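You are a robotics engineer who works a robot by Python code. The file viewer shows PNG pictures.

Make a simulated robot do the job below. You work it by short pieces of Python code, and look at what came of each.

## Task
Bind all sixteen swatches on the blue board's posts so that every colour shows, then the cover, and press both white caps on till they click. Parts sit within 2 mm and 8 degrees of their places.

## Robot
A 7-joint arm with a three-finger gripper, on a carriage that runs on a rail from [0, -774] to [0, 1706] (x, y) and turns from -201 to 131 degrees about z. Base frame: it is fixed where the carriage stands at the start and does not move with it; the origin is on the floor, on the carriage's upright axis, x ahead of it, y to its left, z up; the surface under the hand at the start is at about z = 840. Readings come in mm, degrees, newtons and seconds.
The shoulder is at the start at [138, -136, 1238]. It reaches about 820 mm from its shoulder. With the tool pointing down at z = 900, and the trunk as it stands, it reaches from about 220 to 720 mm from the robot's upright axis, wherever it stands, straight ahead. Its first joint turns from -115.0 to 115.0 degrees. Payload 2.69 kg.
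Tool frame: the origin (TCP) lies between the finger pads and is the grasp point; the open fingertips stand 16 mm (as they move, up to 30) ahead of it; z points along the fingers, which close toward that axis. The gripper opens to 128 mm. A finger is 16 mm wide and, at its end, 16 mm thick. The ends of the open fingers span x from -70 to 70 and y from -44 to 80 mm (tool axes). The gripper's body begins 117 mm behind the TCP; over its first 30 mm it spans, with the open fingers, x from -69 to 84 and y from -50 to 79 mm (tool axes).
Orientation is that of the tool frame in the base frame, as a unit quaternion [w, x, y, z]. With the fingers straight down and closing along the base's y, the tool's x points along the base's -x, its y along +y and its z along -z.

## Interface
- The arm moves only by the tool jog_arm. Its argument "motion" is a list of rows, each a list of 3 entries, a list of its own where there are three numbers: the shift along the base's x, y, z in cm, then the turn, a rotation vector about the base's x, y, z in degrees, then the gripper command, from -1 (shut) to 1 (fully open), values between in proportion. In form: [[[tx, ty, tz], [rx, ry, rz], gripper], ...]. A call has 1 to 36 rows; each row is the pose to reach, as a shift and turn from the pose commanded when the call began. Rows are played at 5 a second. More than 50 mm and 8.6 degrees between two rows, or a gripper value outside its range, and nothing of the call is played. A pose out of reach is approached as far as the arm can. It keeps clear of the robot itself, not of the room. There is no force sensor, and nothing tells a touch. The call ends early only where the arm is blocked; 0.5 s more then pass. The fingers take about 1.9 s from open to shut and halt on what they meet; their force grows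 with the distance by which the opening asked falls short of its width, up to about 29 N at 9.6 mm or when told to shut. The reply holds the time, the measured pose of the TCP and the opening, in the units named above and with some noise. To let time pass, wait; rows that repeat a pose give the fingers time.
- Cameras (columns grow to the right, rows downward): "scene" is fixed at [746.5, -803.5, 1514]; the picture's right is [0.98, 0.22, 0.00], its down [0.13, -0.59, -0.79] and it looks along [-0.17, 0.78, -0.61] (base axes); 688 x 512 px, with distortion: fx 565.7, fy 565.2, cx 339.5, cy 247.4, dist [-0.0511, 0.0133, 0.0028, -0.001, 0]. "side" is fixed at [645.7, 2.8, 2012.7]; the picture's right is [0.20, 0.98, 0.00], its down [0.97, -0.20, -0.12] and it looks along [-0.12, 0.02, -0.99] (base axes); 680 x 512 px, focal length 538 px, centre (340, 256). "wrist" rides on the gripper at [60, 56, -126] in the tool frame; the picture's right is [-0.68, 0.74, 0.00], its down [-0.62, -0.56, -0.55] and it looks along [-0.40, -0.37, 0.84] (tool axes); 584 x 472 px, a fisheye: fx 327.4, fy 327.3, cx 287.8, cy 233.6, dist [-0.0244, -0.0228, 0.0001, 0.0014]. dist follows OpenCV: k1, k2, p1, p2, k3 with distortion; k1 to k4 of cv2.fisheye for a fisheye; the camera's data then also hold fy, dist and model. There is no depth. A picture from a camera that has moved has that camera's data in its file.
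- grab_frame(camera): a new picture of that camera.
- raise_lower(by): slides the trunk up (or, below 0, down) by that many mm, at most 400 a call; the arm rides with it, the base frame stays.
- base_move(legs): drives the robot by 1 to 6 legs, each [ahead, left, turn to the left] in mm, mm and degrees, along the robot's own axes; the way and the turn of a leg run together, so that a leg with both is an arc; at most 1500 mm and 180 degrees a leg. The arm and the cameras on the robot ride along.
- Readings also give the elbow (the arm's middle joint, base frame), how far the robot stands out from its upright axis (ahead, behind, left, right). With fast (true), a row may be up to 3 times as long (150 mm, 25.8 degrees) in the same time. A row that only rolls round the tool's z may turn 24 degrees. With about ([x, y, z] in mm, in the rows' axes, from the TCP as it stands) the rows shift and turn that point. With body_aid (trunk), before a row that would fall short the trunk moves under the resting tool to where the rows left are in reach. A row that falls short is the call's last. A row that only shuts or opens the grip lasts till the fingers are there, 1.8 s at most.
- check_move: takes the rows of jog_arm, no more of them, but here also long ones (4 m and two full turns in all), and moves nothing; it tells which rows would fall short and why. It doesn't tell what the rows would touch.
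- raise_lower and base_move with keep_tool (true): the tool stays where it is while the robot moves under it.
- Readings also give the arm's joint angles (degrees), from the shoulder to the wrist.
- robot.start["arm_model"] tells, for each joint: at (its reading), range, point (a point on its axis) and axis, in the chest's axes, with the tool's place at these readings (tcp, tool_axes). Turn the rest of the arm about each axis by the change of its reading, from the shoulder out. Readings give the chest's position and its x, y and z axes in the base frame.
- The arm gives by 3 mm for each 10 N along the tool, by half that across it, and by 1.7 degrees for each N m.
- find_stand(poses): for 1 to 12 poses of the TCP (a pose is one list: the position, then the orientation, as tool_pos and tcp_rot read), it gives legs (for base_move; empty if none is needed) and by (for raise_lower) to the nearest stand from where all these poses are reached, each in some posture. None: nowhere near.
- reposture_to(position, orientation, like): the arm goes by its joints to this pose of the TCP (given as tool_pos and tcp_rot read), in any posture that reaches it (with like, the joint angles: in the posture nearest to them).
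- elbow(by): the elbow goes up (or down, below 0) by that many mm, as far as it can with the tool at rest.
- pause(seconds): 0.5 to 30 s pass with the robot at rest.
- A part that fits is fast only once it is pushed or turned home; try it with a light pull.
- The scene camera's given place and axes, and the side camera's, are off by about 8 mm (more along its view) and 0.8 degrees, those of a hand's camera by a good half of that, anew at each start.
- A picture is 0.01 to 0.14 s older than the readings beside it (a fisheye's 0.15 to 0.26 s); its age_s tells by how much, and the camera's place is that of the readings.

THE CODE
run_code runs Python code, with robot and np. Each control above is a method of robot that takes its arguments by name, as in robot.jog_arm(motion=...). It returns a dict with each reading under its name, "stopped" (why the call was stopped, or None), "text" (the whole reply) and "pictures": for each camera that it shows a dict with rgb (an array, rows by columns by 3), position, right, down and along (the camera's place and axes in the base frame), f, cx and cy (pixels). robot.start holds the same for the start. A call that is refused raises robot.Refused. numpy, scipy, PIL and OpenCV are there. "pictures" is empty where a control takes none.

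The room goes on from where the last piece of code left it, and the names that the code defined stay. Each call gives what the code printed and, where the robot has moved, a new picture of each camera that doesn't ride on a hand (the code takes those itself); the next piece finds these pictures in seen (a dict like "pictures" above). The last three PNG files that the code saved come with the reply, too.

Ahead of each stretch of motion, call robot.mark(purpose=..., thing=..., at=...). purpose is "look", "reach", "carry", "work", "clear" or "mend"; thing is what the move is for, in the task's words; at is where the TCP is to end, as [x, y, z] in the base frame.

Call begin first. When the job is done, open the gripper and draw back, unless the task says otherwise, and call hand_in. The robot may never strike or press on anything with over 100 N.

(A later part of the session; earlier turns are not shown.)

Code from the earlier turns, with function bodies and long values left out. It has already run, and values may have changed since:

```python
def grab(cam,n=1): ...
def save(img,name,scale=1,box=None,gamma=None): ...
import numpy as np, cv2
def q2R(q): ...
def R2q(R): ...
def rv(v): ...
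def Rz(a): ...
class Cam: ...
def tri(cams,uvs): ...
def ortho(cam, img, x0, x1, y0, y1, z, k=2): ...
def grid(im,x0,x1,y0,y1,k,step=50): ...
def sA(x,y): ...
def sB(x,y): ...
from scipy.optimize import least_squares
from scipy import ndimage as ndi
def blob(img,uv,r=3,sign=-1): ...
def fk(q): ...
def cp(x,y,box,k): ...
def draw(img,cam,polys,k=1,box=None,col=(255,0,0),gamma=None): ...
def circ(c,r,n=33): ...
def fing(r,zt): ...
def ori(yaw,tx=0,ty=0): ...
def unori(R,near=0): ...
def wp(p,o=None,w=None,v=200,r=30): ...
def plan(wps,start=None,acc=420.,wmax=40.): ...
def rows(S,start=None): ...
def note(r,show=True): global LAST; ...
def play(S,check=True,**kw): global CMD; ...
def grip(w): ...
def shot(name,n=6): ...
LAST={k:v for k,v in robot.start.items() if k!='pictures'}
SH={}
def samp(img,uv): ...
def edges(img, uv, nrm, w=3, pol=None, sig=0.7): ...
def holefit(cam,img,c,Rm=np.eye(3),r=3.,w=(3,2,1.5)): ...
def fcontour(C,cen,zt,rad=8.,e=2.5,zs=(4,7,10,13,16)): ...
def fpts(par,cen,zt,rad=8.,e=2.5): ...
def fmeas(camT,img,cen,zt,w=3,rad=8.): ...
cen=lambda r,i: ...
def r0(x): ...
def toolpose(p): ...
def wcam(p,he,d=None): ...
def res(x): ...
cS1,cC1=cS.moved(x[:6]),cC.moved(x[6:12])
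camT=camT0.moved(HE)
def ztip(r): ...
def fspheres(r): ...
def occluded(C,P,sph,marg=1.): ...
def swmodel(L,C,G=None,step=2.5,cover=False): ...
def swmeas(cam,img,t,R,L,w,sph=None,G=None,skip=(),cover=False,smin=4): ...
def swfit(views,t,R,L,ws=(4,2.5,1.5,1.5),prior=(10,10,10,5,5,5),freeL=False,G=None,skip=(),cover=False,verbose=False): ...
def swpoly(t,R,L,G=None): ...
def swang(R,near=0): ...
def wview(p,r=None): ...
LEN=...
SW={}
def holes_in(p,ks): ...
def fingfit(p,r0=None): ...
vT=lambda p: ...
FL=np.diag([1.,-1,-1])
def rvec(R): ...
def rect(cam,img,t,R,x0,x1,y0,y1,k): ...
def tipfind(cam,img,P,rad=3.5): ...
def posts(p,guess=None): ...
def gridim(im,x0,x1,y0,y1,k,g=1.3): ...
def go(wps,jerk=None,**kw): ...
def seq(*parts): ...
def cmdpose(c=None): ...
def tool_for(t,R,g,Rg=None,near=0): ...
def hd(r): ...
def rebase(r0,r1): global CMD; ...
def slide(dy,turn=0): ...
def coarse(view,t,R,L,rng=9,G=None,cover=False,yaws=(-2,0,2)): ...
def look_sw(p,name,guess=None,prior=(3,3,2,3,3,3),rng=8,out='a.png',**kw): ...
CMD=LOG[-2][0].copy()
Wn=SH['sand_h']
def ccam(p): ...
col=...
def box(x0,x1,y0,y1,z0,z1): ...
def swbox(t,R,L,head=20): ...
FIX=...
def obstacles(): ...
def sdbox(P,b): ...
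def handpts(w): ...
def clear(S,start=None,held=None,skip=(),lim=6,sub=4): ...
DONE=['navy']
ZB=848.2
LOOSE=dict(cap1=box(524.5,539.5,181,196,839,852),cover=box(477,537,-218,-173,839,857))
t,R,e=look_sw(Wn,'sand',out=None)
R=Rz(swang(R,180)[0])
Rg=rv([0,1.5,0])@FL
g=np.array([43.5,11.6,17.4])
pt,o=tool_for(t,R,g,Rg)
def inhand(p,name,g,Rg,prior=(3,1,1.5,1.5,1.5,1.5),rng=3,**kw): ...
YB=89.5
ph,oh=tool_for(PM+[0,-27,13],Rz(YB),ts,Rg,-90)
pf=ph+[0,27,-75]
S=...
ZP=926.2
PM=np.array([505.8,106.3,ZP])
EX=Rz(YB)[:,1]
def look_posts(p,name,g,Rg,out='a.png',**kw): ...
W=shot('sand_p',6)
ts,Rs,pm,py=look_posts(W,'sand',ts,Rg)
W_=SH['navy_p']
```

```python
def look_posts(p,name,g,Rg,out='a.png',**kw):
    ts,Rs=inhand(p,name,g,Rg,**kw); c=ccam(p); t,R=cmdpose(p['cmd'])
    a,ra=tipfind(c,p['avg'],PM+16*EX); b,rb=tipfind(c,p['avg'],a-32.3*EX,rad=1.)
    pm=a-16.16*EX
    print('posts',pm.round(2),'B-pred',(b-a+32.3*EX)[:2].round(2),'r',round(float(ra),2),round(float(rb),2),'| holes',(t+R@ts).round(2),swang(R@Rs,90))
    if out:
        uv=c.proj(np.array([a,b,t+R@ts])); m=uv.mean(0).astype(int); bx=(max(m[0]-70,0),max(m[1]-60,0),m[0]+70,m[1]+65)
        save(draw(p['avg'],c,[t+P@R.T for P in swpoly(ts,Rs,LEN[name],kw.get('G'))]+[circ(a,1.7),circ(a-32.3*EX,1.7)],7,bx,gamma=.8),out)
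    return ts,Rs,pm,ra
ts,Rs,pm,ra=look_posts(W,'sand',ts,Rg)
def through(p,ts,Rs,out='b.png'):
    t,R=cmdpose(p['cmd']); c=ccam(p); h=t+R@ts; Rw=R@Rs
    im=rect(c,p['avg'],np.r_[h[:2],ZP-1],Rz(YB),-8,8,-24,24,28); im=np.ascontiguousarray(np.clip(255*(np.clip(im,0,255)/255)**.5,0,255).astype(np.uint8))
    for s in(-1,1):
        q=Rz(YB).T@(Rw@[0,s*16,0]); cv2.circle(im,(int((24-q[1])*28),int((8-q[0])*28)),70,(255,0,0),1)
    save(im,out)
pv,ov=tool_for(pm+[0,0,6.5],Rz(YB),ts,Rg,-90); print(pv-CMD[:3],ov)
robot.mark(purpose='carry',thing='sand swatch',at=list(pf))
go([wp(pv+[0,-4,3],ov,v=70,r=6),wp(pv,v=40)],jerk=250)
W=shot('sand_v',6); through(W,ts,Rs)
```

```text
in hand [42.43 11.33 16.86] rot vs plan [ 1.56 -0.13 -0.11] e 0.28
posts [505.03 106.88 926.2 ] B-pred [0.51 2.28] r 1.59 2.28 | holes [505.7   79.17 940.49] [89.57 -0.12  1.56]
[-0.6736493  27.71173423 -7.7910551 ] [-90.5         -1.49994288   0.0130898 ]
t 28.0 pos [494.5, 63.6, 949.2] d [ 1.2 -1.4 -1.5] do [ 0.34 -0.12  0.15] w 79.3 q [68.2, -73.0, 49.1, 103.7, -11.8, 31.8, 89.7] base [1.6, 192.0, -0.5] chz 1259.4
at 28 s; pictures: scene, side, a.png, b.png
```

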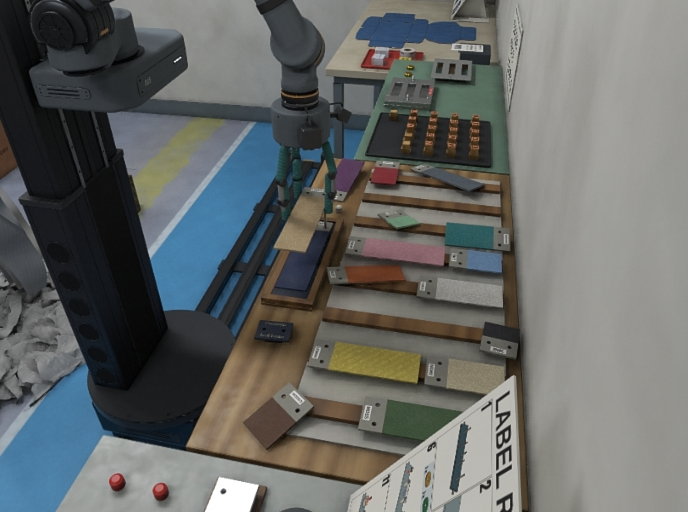

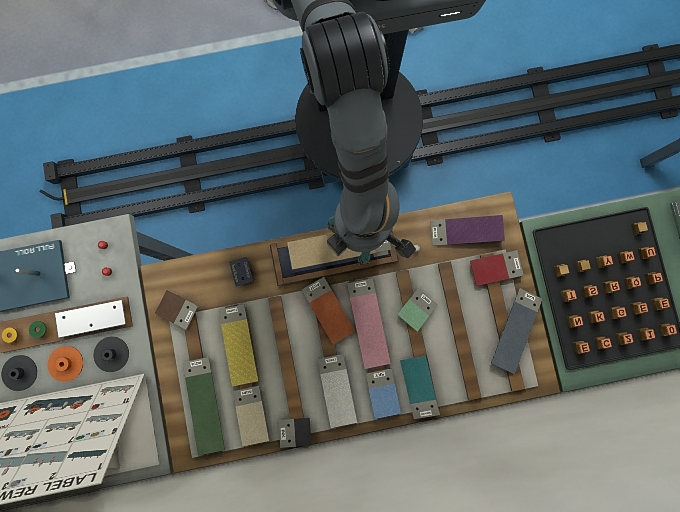

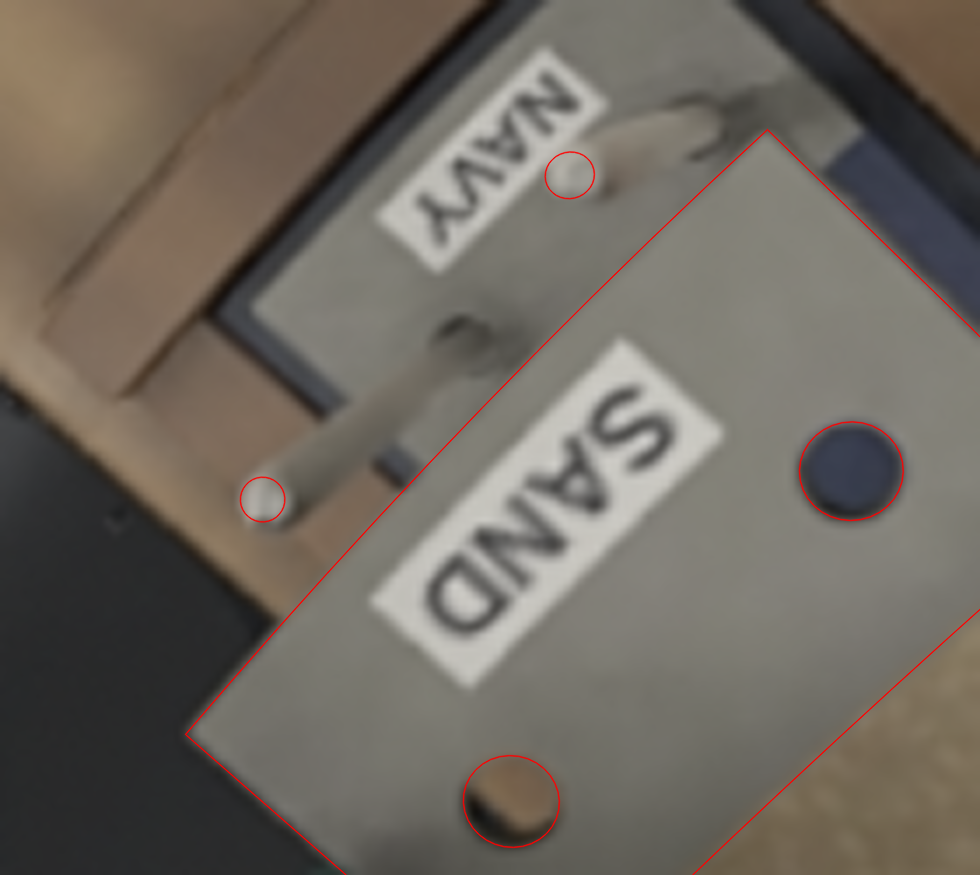

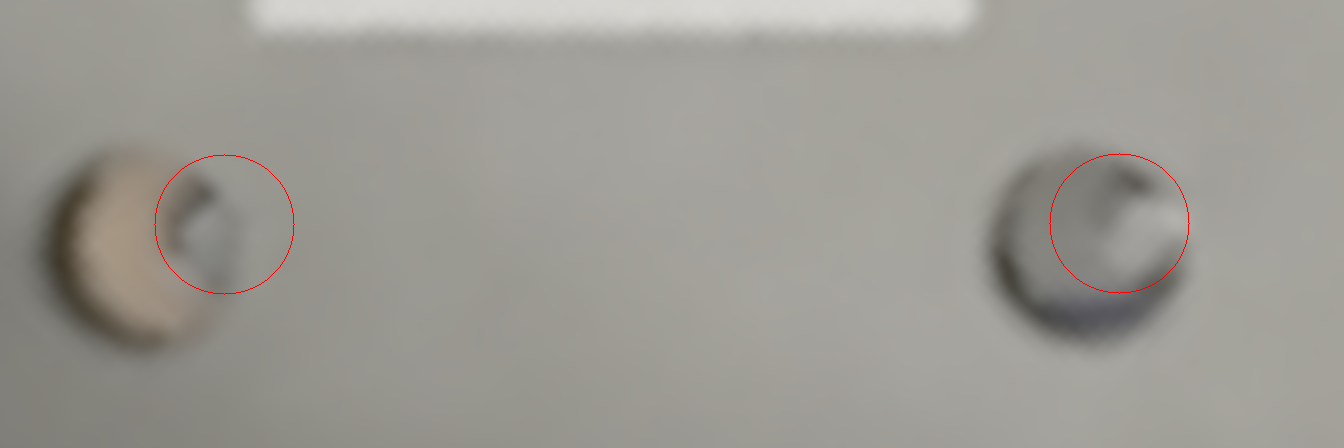

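```python
reg='''
def raycast(C,D,O,grow=1.2):
    best=np.full(len(D),np.inf); who=np.full(len(D),'',dtype='U10')
    for k,(c,R,h) in O.items():
        o=(C-c)@R; d=D@R; hh=h+[grow,grow,0]
        with np.errstate(divide='ignore',invalid='ignore'):
            t1=(-hh-o)/d; t2=(hh-o)/d
        tn=np.minimum(t1,t2).max(1); tf=np.maximum(t1,t2).min(1); hit=(tn<tf)&(tn>0)&(tn<best); best[hit]=tn[hit]; who[hit]=k
    return best,who
def dog(im):
    g=np.log(im.mean(2)+12); return (ndi.gaussian_filter(g,.8)-ndi.gaussian_filter(g,3))[...,None]
def hidden(p,P,held):
    t,R=cmdpose(p['cmd']); Pt=(P-t)@R; c,rad=fspheres(p['read']['grip_width']/2+8); m=occluded(camT.pos,Pt,(c,rad),4.)
    if held is not None:
        d=Pt-camT.pos; L=np.linalg.norm(d,axis=1); tt,_=raycast(camT.pos,d/L[:,None],{'h':swbox(*held)},5.); m|=tt<L
    return m
def register(p1,p2,held=None,held2=None,show=None):
    c1,c2=ccam(p1),ccam(p2); A,B=dog(p1['avg']),dog(p2['avg']); g=np.hypot(*np.gradient(A[...,0])); v,u=np.nonzero(g>.012); k=(u>6)&(v>6)&(u<578)&(v<400); uv=np.stack([u[k],v[k]],1).astype(float)
    D=c1.ray(uv); O=obstacles(); O['postA']=box(484,496,100,112,840,932);O['postB']=box(516,528,100,112,840,932); tt,who=raycast(c1.pos,D,O)
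    k=(tt<330)&~np.isin(who,['postA','postB','wall','sign','bench']); P=c1.pos+D[k]*tt[k,None]; uv=uv[k]; k=P[:,0]>459; P=P[k];uv=uv[k]
    u2=c2.proj(P); k=~hidden(p1,P,held)&~hidden(p2,P,held2 or held)&(u2>8).all(1)&(u2[:,0]<576); P=P[k];uv=uv[k]
    x=np.zeros(6)
    for s in (1.5,0):
        As,Bs=[ndi.gaussian_filter(I,(s,s,0)) if s else I for I in (A,B)]; a=samp(As,uv)[:,0]
        f=lambda x:np.r_[(samp(Bs,c2.moved(x).proj(P))[:,0]-a)/(.01 if s else .02)*.3,x/np.array([2,2,2,.2,.2,.2])]
        def jac(x):
            return np.stack([(f(x+e)-f(x-e))/(2*e.sum()) for e in np.diag([.1,.1,.1,.03,.03,.03])],1)
        x=least_squares(f,x,jac,loss='cauchy',f_scale=.3).x
    if show:
        im=p2['rgb'].copy(); U=np.round(c2.moved(x).proj(P)).astype(int); im[U[:,1],U[:,0]]=[255,0,0]; save(im,show,2)
    return x,len(P)
def true_shift(x,p2,P):
    C=ccam(p2).pos; return x[:3]+(rv(x[3:])-np.eye(3))@(P-C)
'''
open('reg.py','w').write(reg); exec(reg)
x,n=register(SH['sand_p'],SH['sand_v'],(ts,Rs,205),show='a.png') if not DONE.append('x') and not DONE.pop() is None else None
SWs=SW.pop('sand')
x,n=register(SH['sand_p'],SH['sand_v'],(ts,Rs,205),show='a.png'); print(x.round(2),n,true_shift(x,SH['sand_v'],PM).round(2))
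hn=(np.array([46.2,11.35,19.2]),FL,215)
DONE=[]
for b_ in ('navy_v','navy_v3'):
    sv=SW.pop('navy',None); x,n=register(SH['navy_p'],SH[b_],hn); print(b_,x.round(2),n,true_shift(x,SH[b_],PM).round(2))
DONE=['navy']
```

```text
[ 0.16 -0.3   0.06 -0.11  0.07 -0.15] 15795 [-0.07 -0.49  0.15]
navy_v [ 1.6  -1.11 -0.48 -0.18 -0.01 -0.51] 15405 [ 1.54 -1.23 -0.45]
navy_v3 [ 1.36 -0.53 -0.78 -0.07 -0.04 -0.51] 15405 [ 1.38 -0.36 -0.8 ]
at 28 s; pictures: a.png
```

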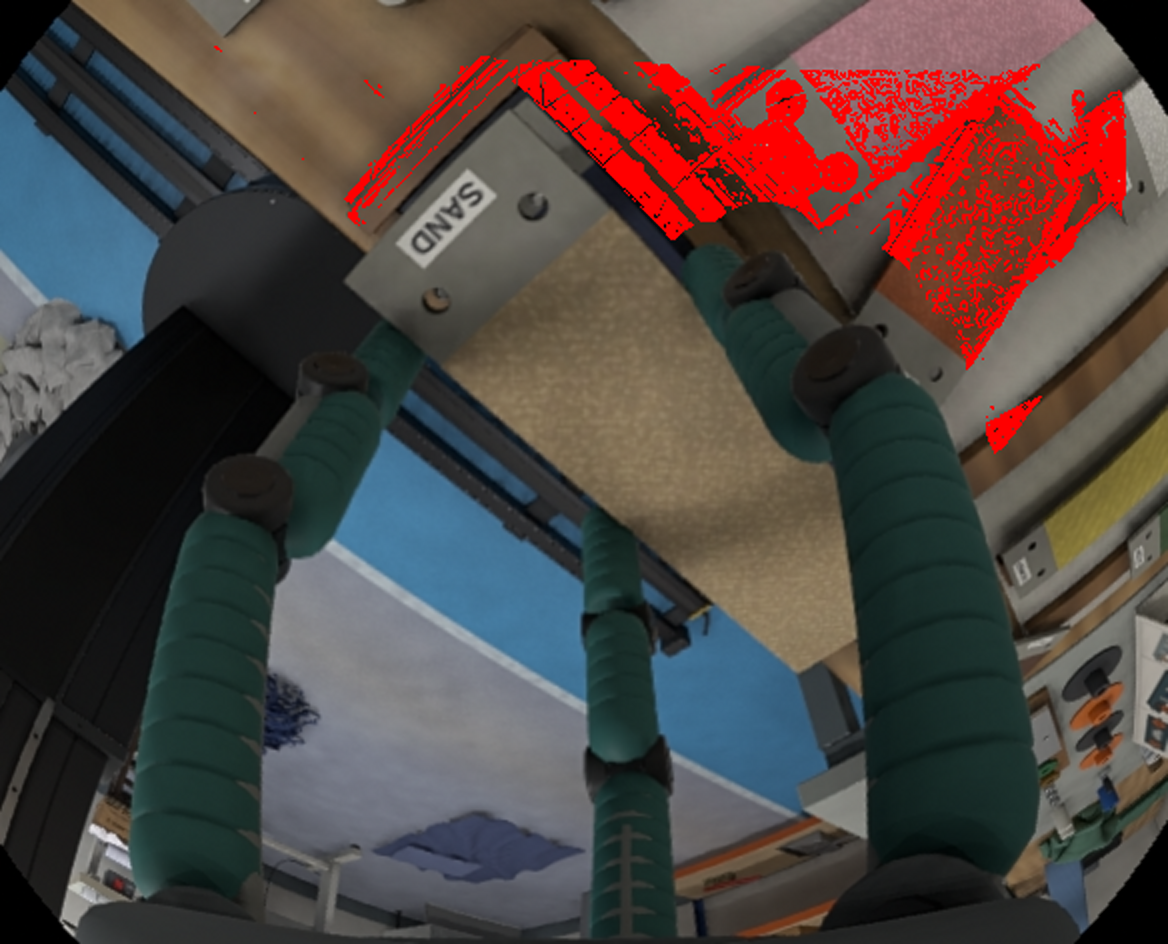

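```python
save(SH['navy_t']['avg'],'a.png',12,(155,85,280,215),gamma=.9)
a1=cv2.resize(SH['navy_p']['avg'][35:115,165:255],None,fx=9,fy=9,interpolation=cv2.INTER_LANCZOS4)
c=ccam(SH['sand_p']); u=c.proj(PM).astype(int); print(u)
a2=cv2.resize(SH['sand_p']['avg'][u[1]-40:u[1]+40,u[0]-37:u[0]+53],None,fx=9,fy=9,interpolation=cv2.INTER_LANCZOS4)
save(np.hstack([a1,a2*1.2]),'b.png',gamma=.9)
W=shot('sand_v',20)
c=ccam(W); u=c.proj(PM).astype(int); print(u)
a2=cv2.resize(W['avg'][u[1]-40:u[1]+45,u[0]-45:u[0]+40],None,fx=14,fy=14,interpolation=cv2.INTER_LANCZOS4)
save((a2-40)*2,'c.png')
```

```text
[204  83]
[244 122]
at 28 s; pictures: a.png, b.png, c.png
```

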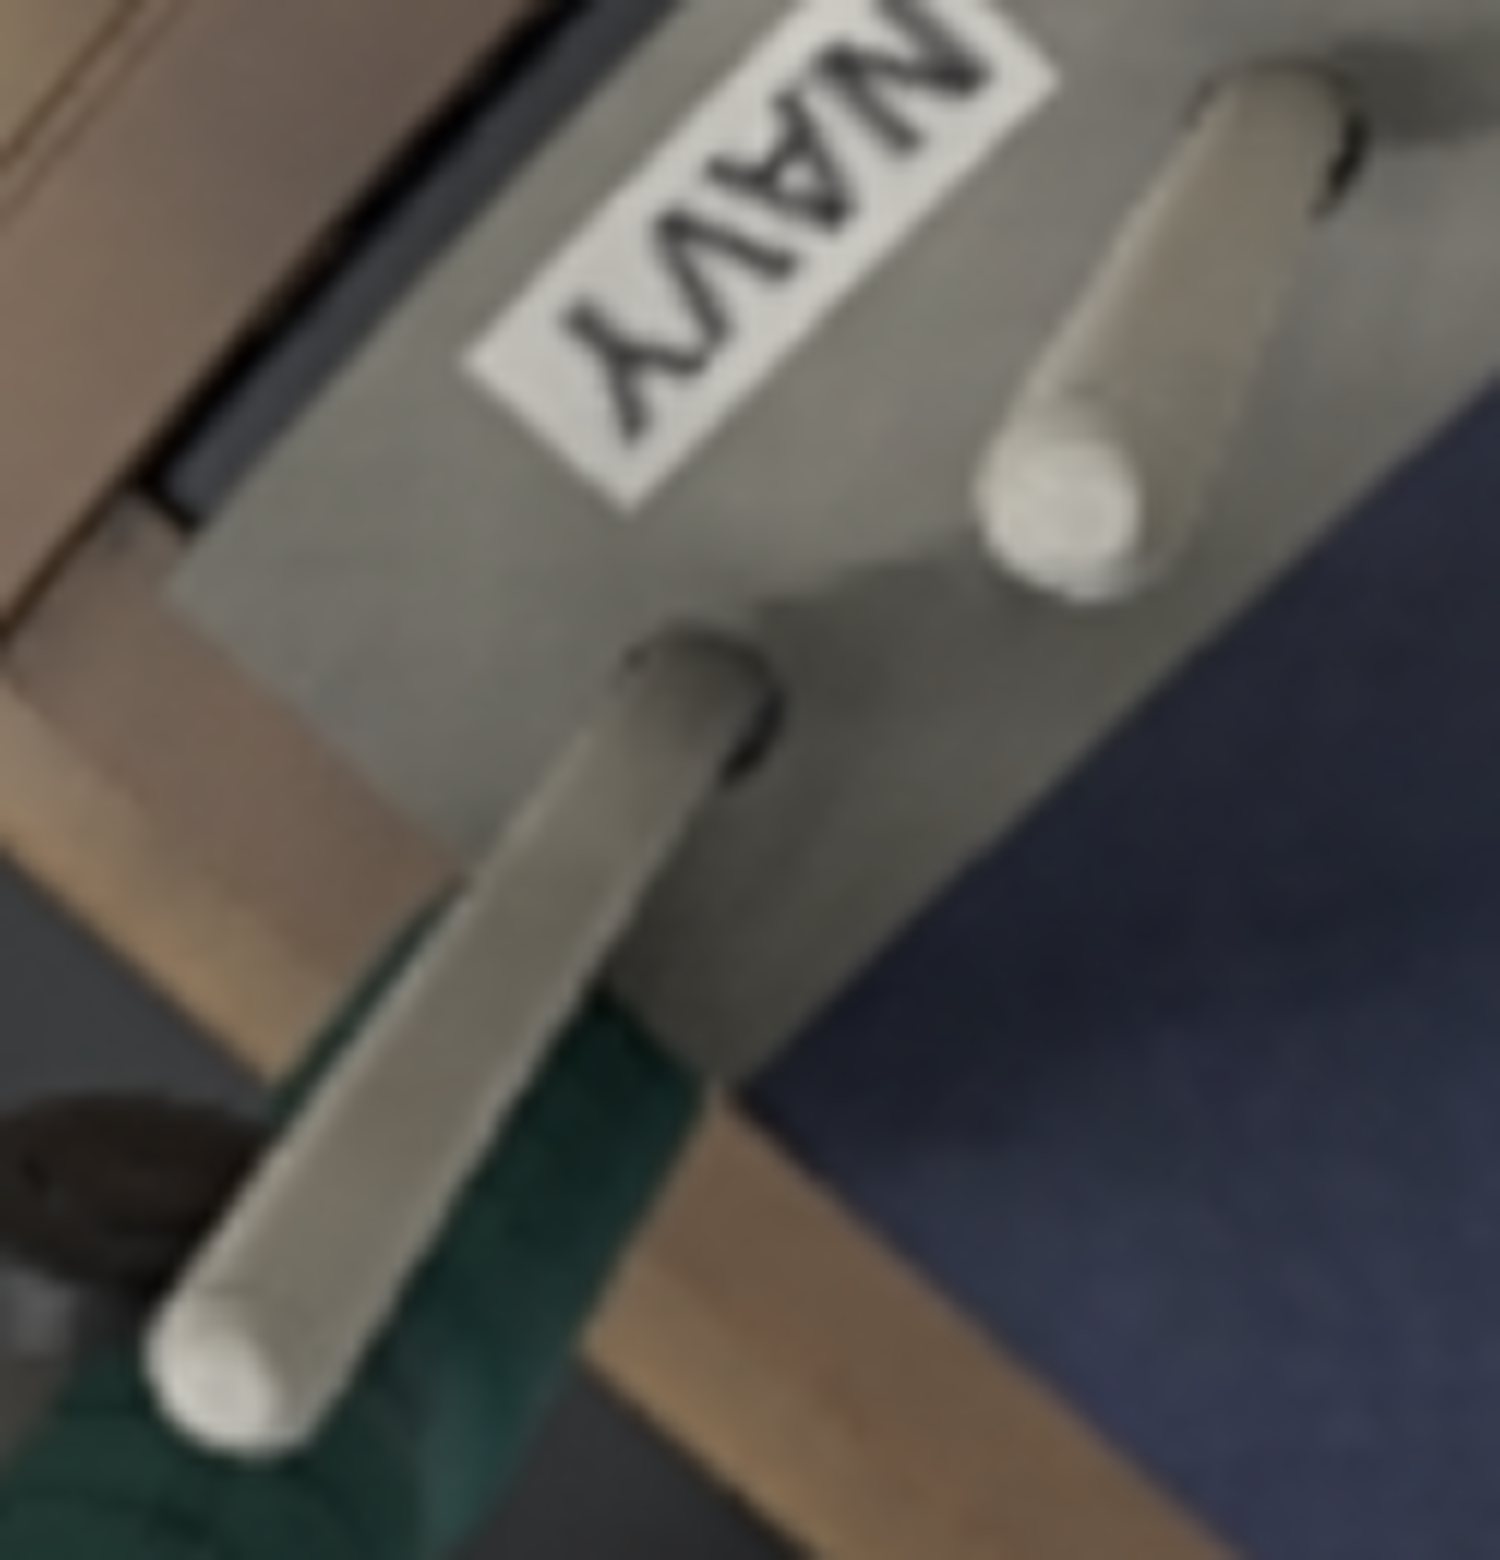

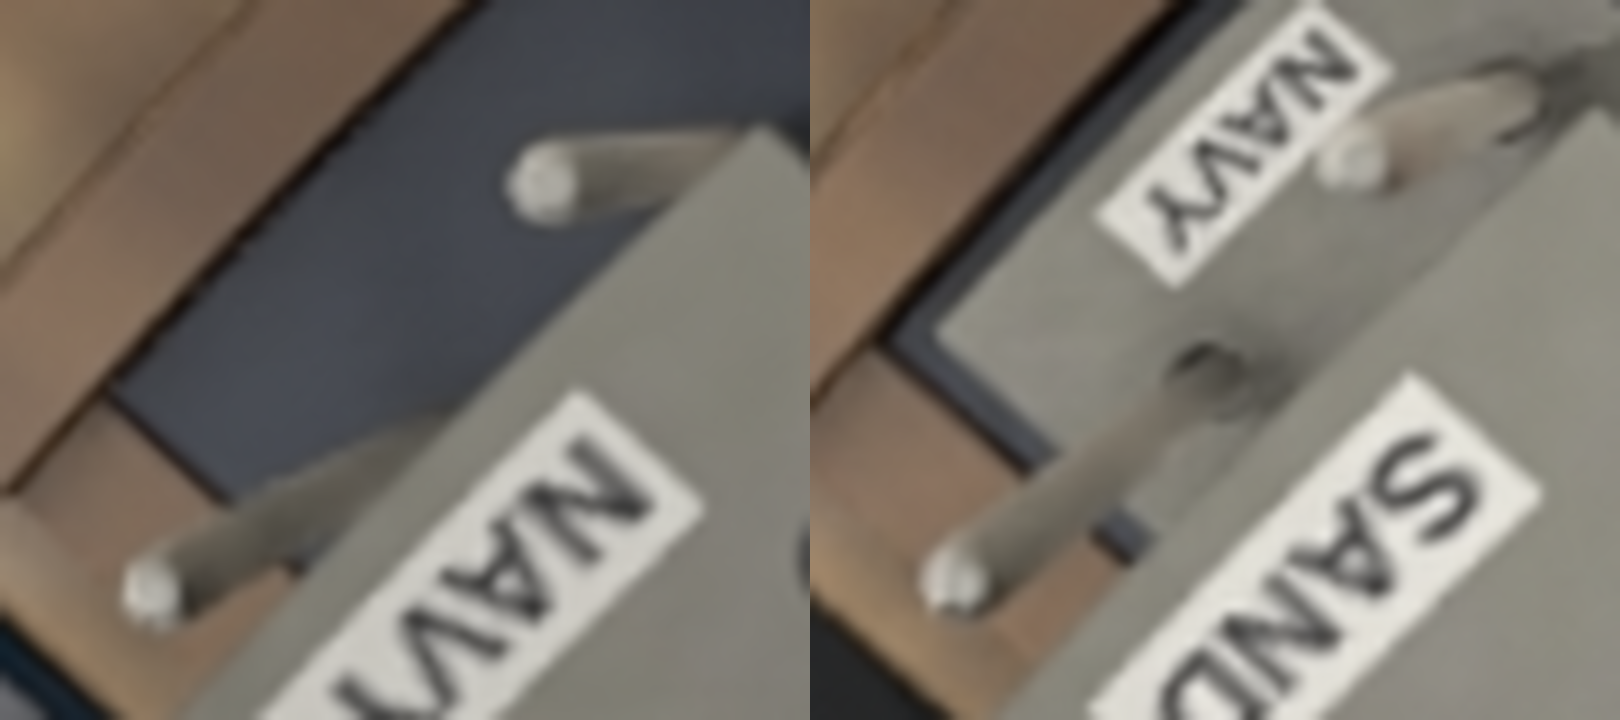

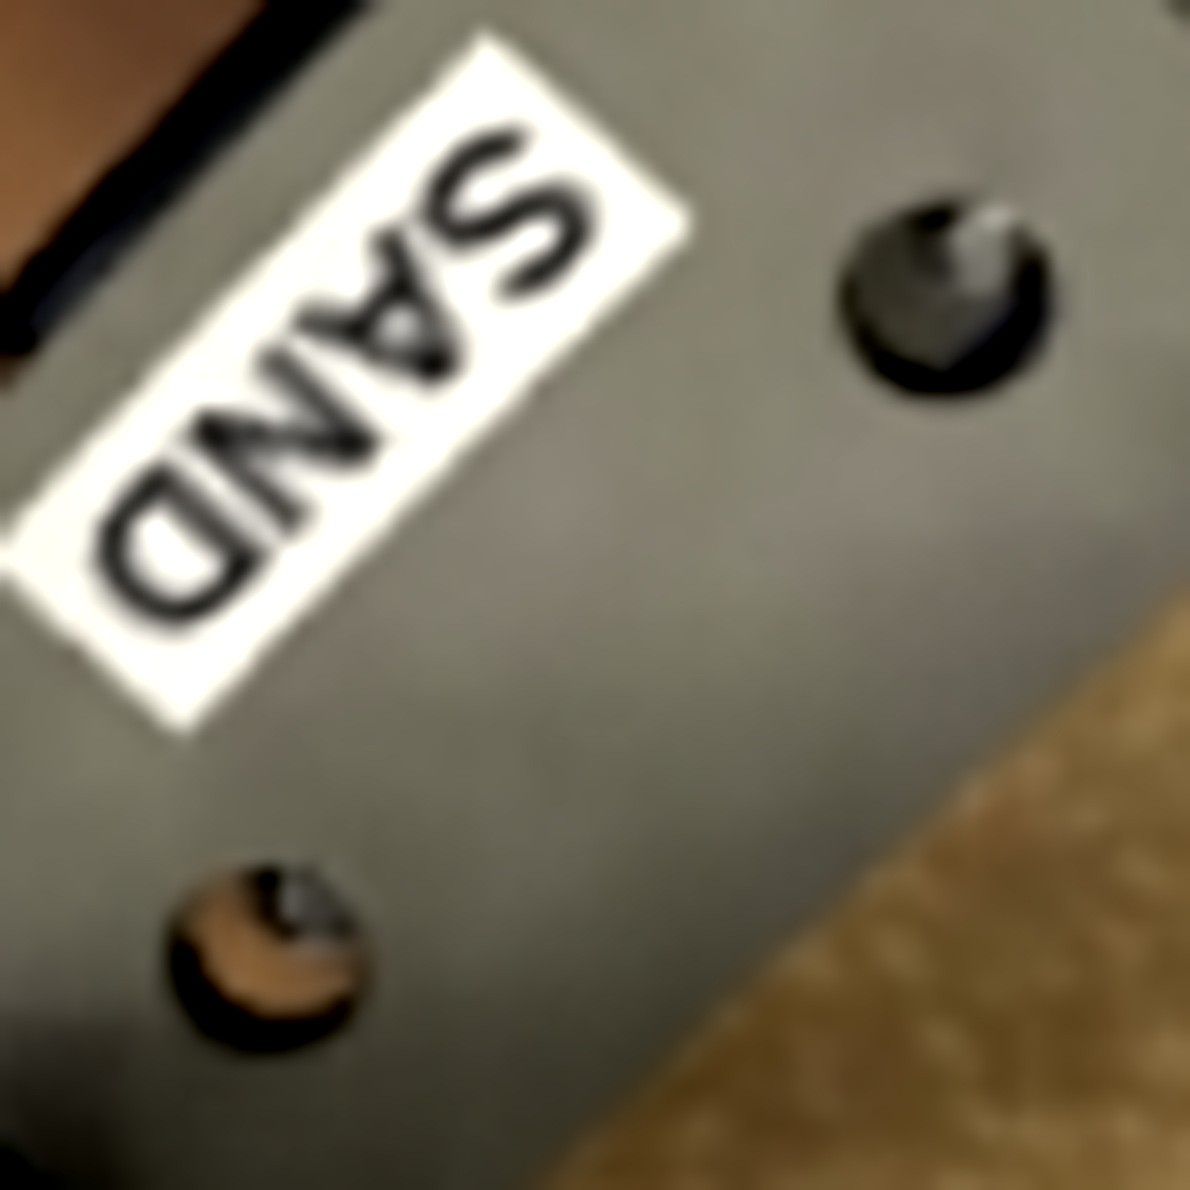

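```python
def thread(name,ts,Rs,corr=(0,0),tipmin=849.6,gap=1.5,v=65):
    t,R=cmdpose(); h=t+R@ts; P,r,lab=handpts(LAST['grip_width']); low=((t+P@R.T)[:,2]-r).min()
    dz=max(ZB+4*len(DONE)+4+gap-h[2],tipmin-low); p=t+[corr[0],corr[1],0]; pf=p+[0,0,dz]; d0=h[2]-4-ZP
    robot.mark(purpose='carry',thing=name+(' swatch' if name!='cover' else ''),at=[float(a) for a in pf])
    w=[wp(p+[0,0,-min(1.5,d0*.6)],v=20,r=1),wp(p+[0,0,-d0-5],v=20,r=2)]
    if dz<-d0-16: w+=[wp(pf+[0,0,5],v=v,r=3)]
    play(seq(w+[wp(pf,v=25)]))
    W=shot(name+'_t',3); t2,R2=inhand(W,name,ts,Rs,rng=0,skip=('h0','h1'),**KW.get(name,{})); print('slip',(t2-ts).round(1)); save(W['avg'],'a.png',1.6,gamma=.8)
    return np.linalg.norm(t2-ts)
KW={}
thread('sand',ts,Rs,(0.1,0.4))
```

```text
t 29.8 pos [491.9, 63.7, 882.9] d [-1.5 -1.7  4.3] do [ 0.01  0.61 -0.09] w 79.3 q [67.8, -72.2, 60.4, 100.5, -8.4, 22.2, 91.3] base [1.7, 191.9, -0.5] chz 1258.6  
in hand [42.49 11.52 16.55] rot vs plan [ 0.08 -0.1  -0.08] e 0.21
slip [ 0.1  0.2 -0.3]
at 30 s; pictures: scene, side, a.png
```

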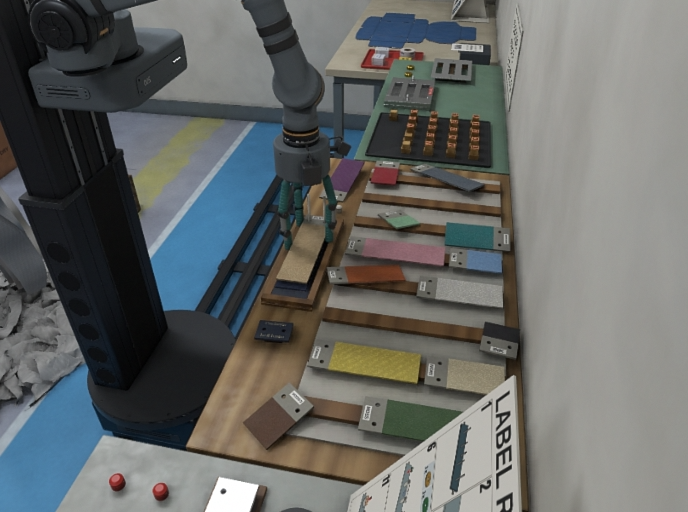

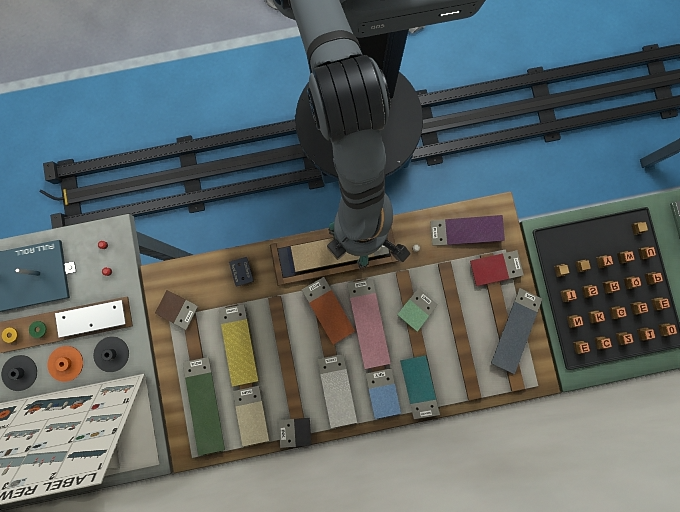

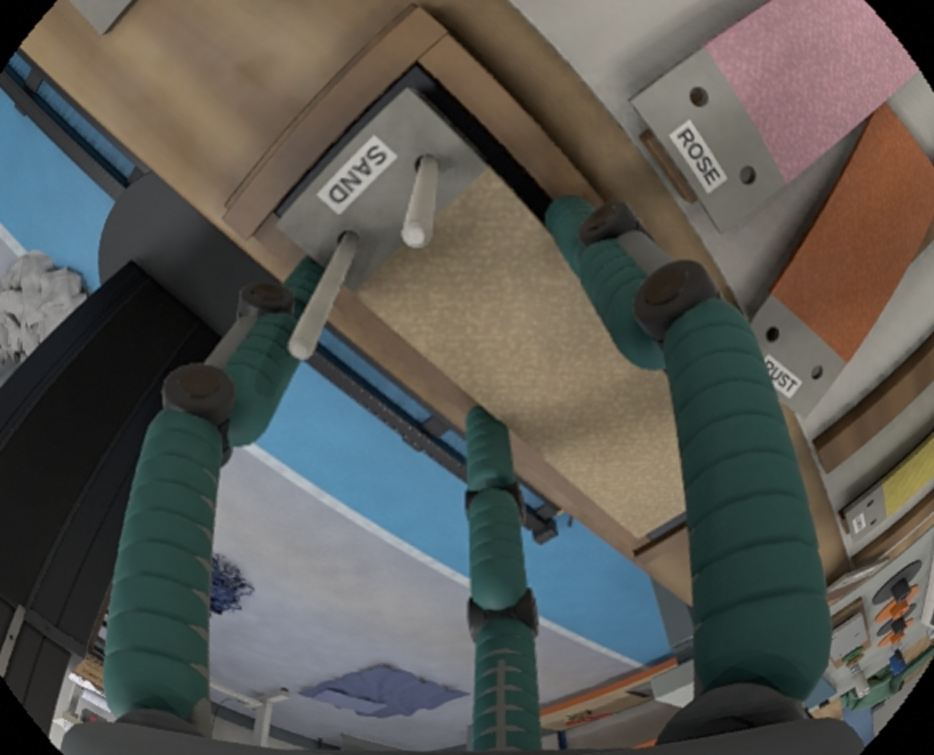

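```python
def leave(name,wps,w=94,rise=0,up=None,v=170,jerk=None,skip=()):
    p0=CMD[:3].copy(); pre=[[wp(p0+[0,0,rise],v=40)]] if rise else []
    if name not in DONE: DONE.append(name)
    SW.pop(name,None)
    robot.mark(purpose='clear',thing=name+(' swatch' if name!='cover' else ''),at=[float(p0[0]),float(p0[1]),970.])
    return seq(*pre,w,([wp([p0[0],p0[1],up or 972],v=v,r=22)]+wps,dict(jerk=jerk)))
def by(): return LAST['chest position'][1]
ZG=21.
RgM=rv([0,2,0])@FL; gM=np.array([34,11.6,ZG-34*np.sin(np.radians(2))])
pt,o=tool_for(*SW['moss'],gM,RgM); print(pt,o)
dy=-235-by()
S=leave('sand',[wp([pt[0],pt[1]-dy,945],o,v=220)],rise=4)
clear(S[2:],S[1],lim=8)
play(S[:2]); robot.mark(purpose='reach',thing='moss swatch',at=list(pt)); play(S[2:])
slide(dy)
W=shot('moss_h',4); t,R,e=look_sw(W,'moss')
def stackpic(out='b.png'):
    C2=grab('scene',3);save(C2['avg'],out,7,(245,185,365,315),.8)
stackpic()
```

```text
[ 726.16850172 -335.03540829  878.2879302 ] [ 0.11        0.00383972 -1.99999631]
clearance: {'stack': (4.6, 'f2', 0), 'postB': (7.8, 'f2', 7)}
t 30.8 pos [491.5, 64.8, 881.3] d [-1.9 -0.6 -1.3] do [ 0.01 -0.37 -0.41] w 93.7 q [68.2, -73.3, 60.3, 101.0, -11.2, 21.5, 95.2] base [1.6, 192.0, -0.5] chz 1258.4  
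t 34.5 pos [724.5, 88.7, 942.9] d [-1.7 -1.9 -2.1] do [-0.22  0.11 -0.06] w 93.7 q [23.7, -20.1, 77.4, 37.8, -20.3, 74.1, -24.9] base [1.7, 192.0, -0.5] chz 1260.9  
t 37.7 pos [726.8, -330.5, 943.1] d [-1.3 -2.3 -1.9] do [-0.18  0.33 -0.06] w 93.7 q [23.7, -20.1, 77.4, 37.8, -20.3, 74.0, -24.8] base [-0.3, -232.0, -0.1] chz 1261.6  
 chest [-0.1, -233.9, 1261.6] -0.14
moss seen [ 694.63 -321.36  859.7 ] [-179.67   -1.06   -0.06] moved [1.8 2.1 2.4] e 0.35
at 38 s; pictures: scene, side, a.png, b.png
```

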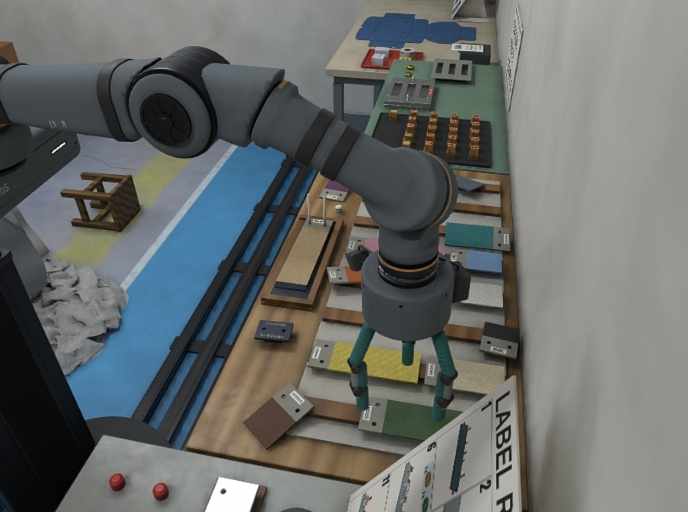

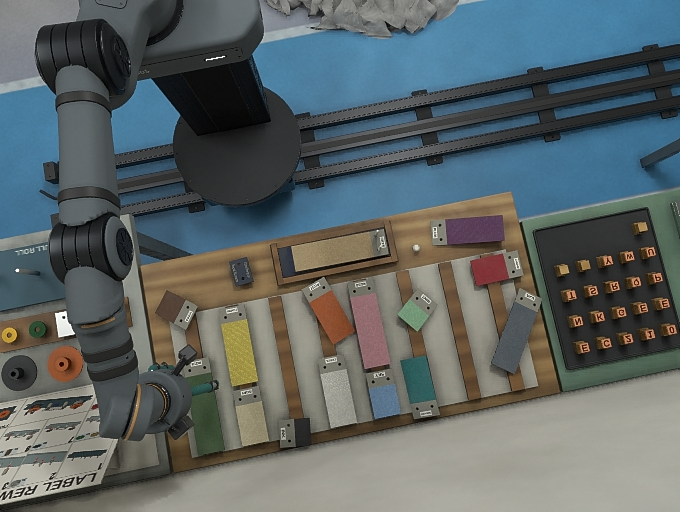

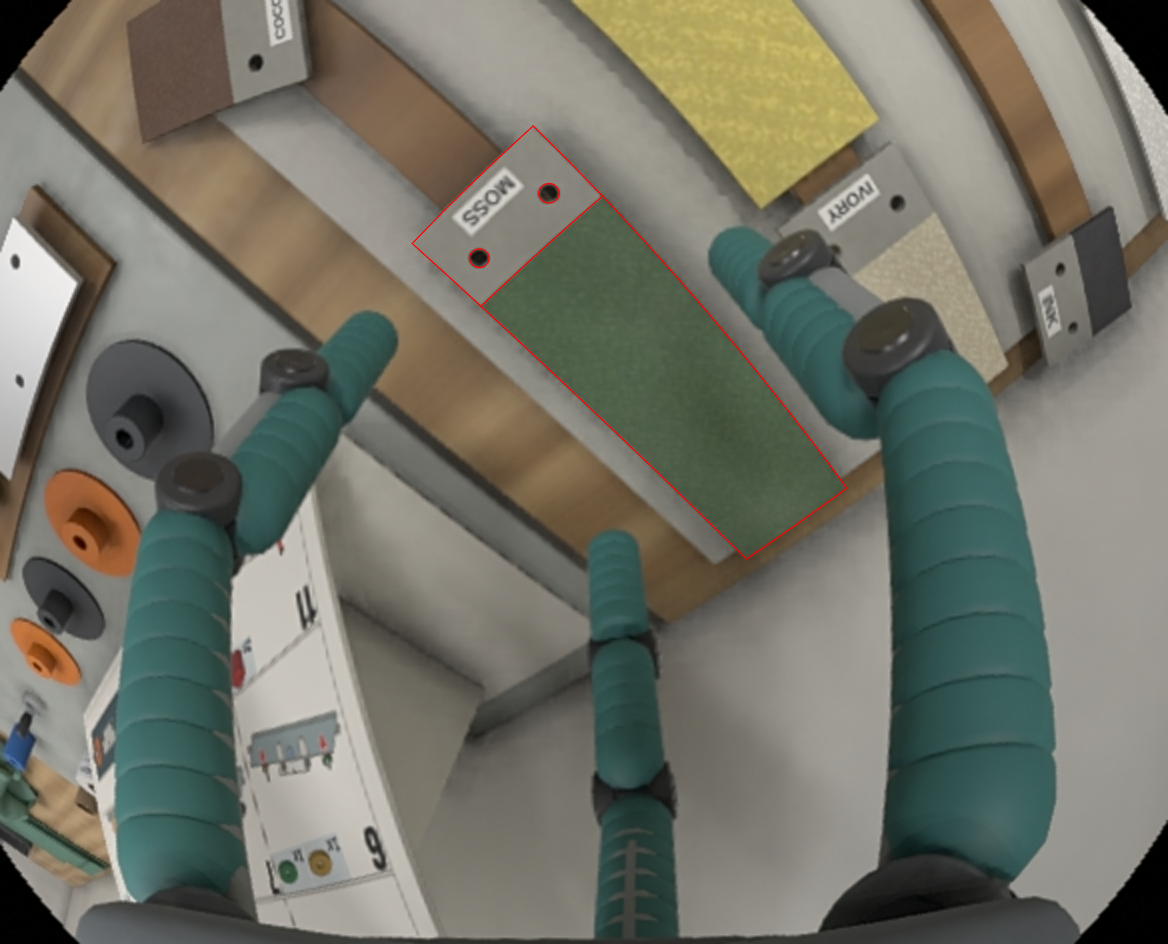

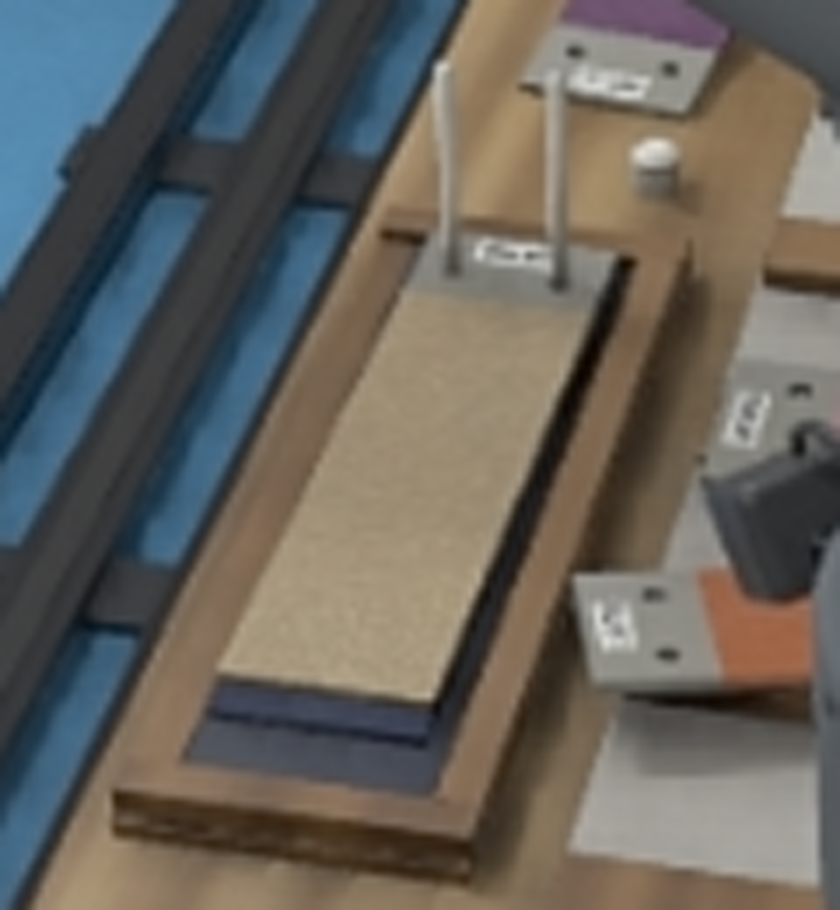

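```python
def stackfit(name,out='b.png',n=4,side=True):
    C2=grab('scene',n); S2=grab('side',n); z=ZB+4*(DONE.index(name)+1)
    vs=[(cC1,C2['avg'],None)]+([(cS1,S2['avg'],None)] if side else [])
    best=None
    for dz in (0,3):
        o=swfit(vs,[505.6,106.3,z+dz],Rz(89.5),LEN[name],ws=(2,1.5,1.2),prior=(.6,.6,4,3,.1,2),skip=('h0','h1','s0','g0'))
        if best is None or o[3]<best[3]: best=o
    o=best; print(name,'on stack',o[0].round(1),swang(o[1],90),'expected z',z,'e',round(o[3],2))
    if out: save(draw(C2['avg'],cC1,[P for P in swpoly(np.array([505.6,106.3,z]),Rz(swang(o[1],90)[0]),LEN[name])[::3]],9,(255,185,355,305),gamma=.8),out)
    return o
stackfit('sand')
Wm=SH['moss_h']
for n in ['ink','ivory','cocoa']: look_sw(Wm,n,out=None,rng=4)
```

```text
sand on stack [505.6 106.8 856.2] [89.49 -1.09 -0.13] expected z 856.2 e 0.24
ink seen [ 863.88 -153.19  857.14] [-97.     0.71  -0.09] moved [ 2.6  4.1 -0.2] e 0.23
ivory seen [ 776.79 -225.16  854.37] [180.04  -1.16  -1.82] moved [ 3.7  4.3 -2.9] e 0.18
cocoa seen [ 573.59 -329.89  857.36] [53.16 10.18 -7.15] moved [ 0.9 -0.1 -0.6] e 0.17
at 38 s; pictures: b.png
```

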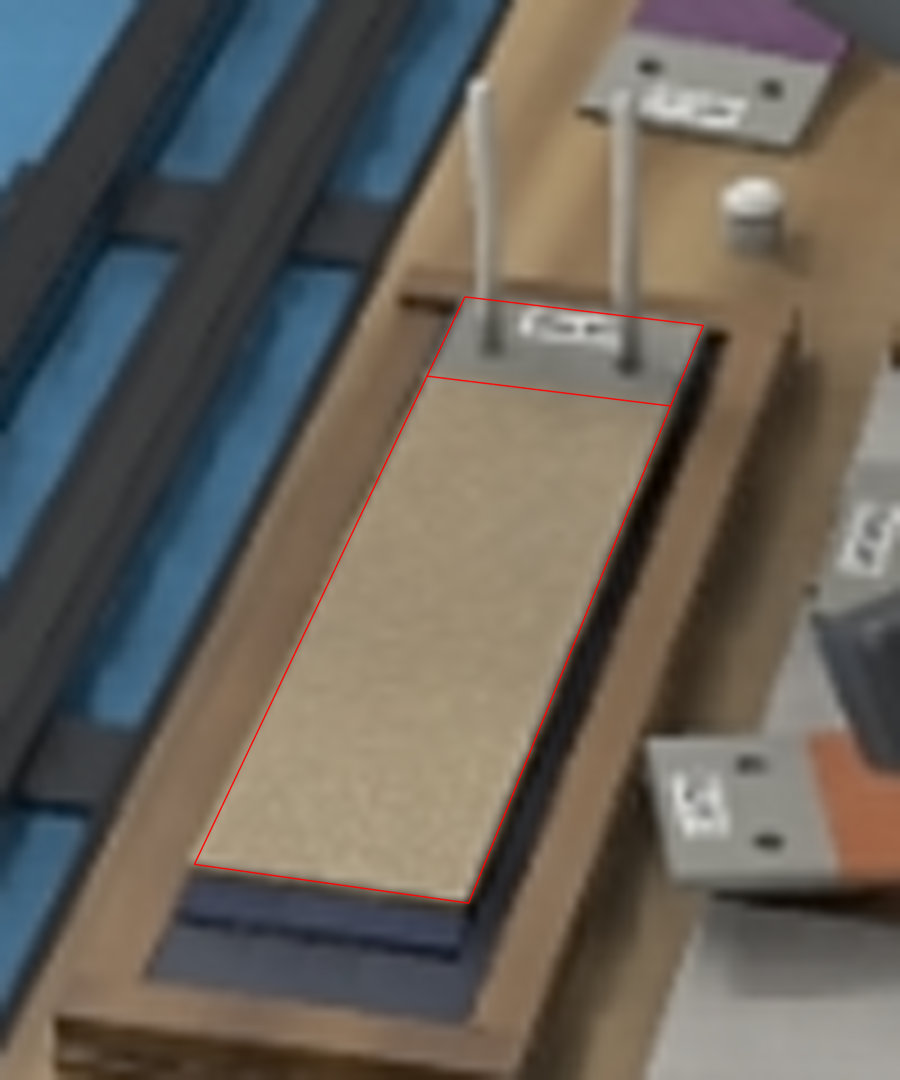

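```python
def grasp(name,t,R,g,Rg,w=92,close=66,near=0,h=32,dry=False,v=70,appr=None):
    SW[name]=(t,R); pt,o=tool_for(t,R,g,Rg,near); a=-ori(*o)[:,2] if appr is None else np.array(appr,float)
    S=seq([wp(pt+a*h,o,w,v=130,r=20),wp(pt,v=v)],close); c=clear(S[:-1]); print('grasp at',pt.round(1),o.round(1))
    if dry: print(robot.check_move(motion=rows(S))['text']); return
    if c and min(v[0] for v in c.values())<1.: raise RuntimeError('tight')
    robot.mark(purpose='reach',thing=name+(' swatch' if name!='cover' else ''),at=[float(a) for a in pt]); play(S)
    W=shot(name+'_g',3); ts,Rs=inhand(W,name,g,Rg,**KW.get(name,{})); save(draw(W['avg'],camT,swpoly(ts,Rs,LEN[name],KW.get(name,{}).get('G')),1.6,gamma=.8),'c.png'); return ts,Rs
def hoverpose(ts,Rg,near=-90,back=27,up=13): return tool_for(PM+[0,-back,up],Rz(YB),ts,Rg,near)
def carry(name,ts,Rg,mid,near=-90,dry=False,back=27,up=13,wmax=40.):
    ph,oh=hoverpose(ts,Rg,near,back,up); S=seq((mid(ph,oh)+[wp(ph,oh,v=200)],dict(jerk=400,wmax=wmax)))
    c=clear(S[1:],S[0],held=(ts,Rg,LEN[name]),skip=(name,),lim=8); print(len(S),'rows')
    if dry: print(robot.check_move(motion=rows(S))['text']); return S
    if any(v[0]<3 and v[2]>1 for v in c.values()): raise RuntimeError('tight')
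    robot.mark(purpose='carry',thing=name+(' swatch' if name!='cover' else ''),at=[float(ph[0]),float(ph[1]+back),float(ph[2]-up-ZP+ZB+4*len(DONE)+7)]); play(S); SW.pop(name,None)
    W=shot(name+'_p',6); return look_posts(W,name,ts,Rg,**KW.get(name,{}))
def over(name,ts,Rs,Rg,pm,gap=2.5):
    pv,ov=tool_for(pm+[0,0,4+gap],Rz(YB),ts,Rg,CMD[3]); d=pv-CMD[:3]; print('step',d.round(1))
    go([wp(pv+[0,-4,3],ov,v=70,r=6),wp(pv,v=40)],jerk=250)
    W=shot(name+'_v',6); x,n=register(SH[name+'_p'],W,(ts,Rs,LEN[name])); e=true_shift(x,W,PM); print('hand off by',e.round(2),'turn',x[3:].round(2),n)
    through(W,ts,Rs); return e
def through(p,ts,Rs,out='b.png'):
    t,R=cmdpose(p['cmd']); c=ccam(p); h=t+R@ts; Rw=R@Rs
    im=rect(c,p['avg'],np.r_[h[:2],ZP-2],Rz(YB),-7,7,-23,23,22); im=np.ascontiguousarray(np.clip(255*(np.clip(im,0,255)/255)**.5,0,255).astype(np.uint8))
    for s in(-1,1):
        q=Rz(YB).T@(Rw@[0,s*16,0]); cv2.circle(im,(int((23-q[1])*22),int((7-q[0])*22)),55,(255,0,0),1)
    save(im,out)
t,R,e=look_sw(Wm,'moss',out=None); t[2]=858.2; R=Rz(swang(R,180)[0])
Rg=RgM; g=np.array([34,11.6,20.4-1.2])
ts,Rs=grasp('moss',t,R,g,Rg)
p1=CMD[:3].copy()
ts,Rs,pm,ra=carry('moss',ts,Rg,lambda ph,oh:[wp(p1+[-5,0,55],v=130,r=40),wp(ph+[8,-55,2],oh+[6,0,0],v=230,r=40)])
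```

```text
moss seen [ 694.63 -321.36  859.7 ] [-179.67   -1.06   -0.06] moved [1.8 2.1 2.4] e 0.35
clearance: {'moss': (2.6, 'f2', 4)}
grasp at [ 728.  -332.8  878.6] [ 0.3  0.  -2. ]
t 39.8 pos [726.2, -334.4, 875.7] d [-1.8 -1.6 -2.9] do [-0.1   0.11  0.17] w 79.1 q [18.3, -12.7, 88.6, 28.9, -19.3, 71.3, -26.0] base [-0.3, -232.1, -0.1] chz 1261.6  
in hand [34.02 11.55 19.13] rot vs plan [ 0.86 -0.14  0.01] e 0.23
clearance: {}
18 rows
t 43.7 pos [491.8, 43.5, 956.7] d [-2.2 -2.6 -2.8] do [-0.15 -0.03 -0.25] w 79.1 q [25.9, -76.9, 60.8, 73.2, -16.6, 55.3, 128.3] base [-0.3, -232.1, -0.1] chz 1264.0  
in hand [33.84 11.09 20.13] rot vs plan [1.41 0.51 0.23] e 0.24
posts [506.46 109.4  926.2 ] B-pred [0.38 0.51] r 1.69 1.69 | holes [505.34  79.09 938.21] [89.22  0.53  1.39]
at 44 s; pictures: scene, side, c.png, a.png
```

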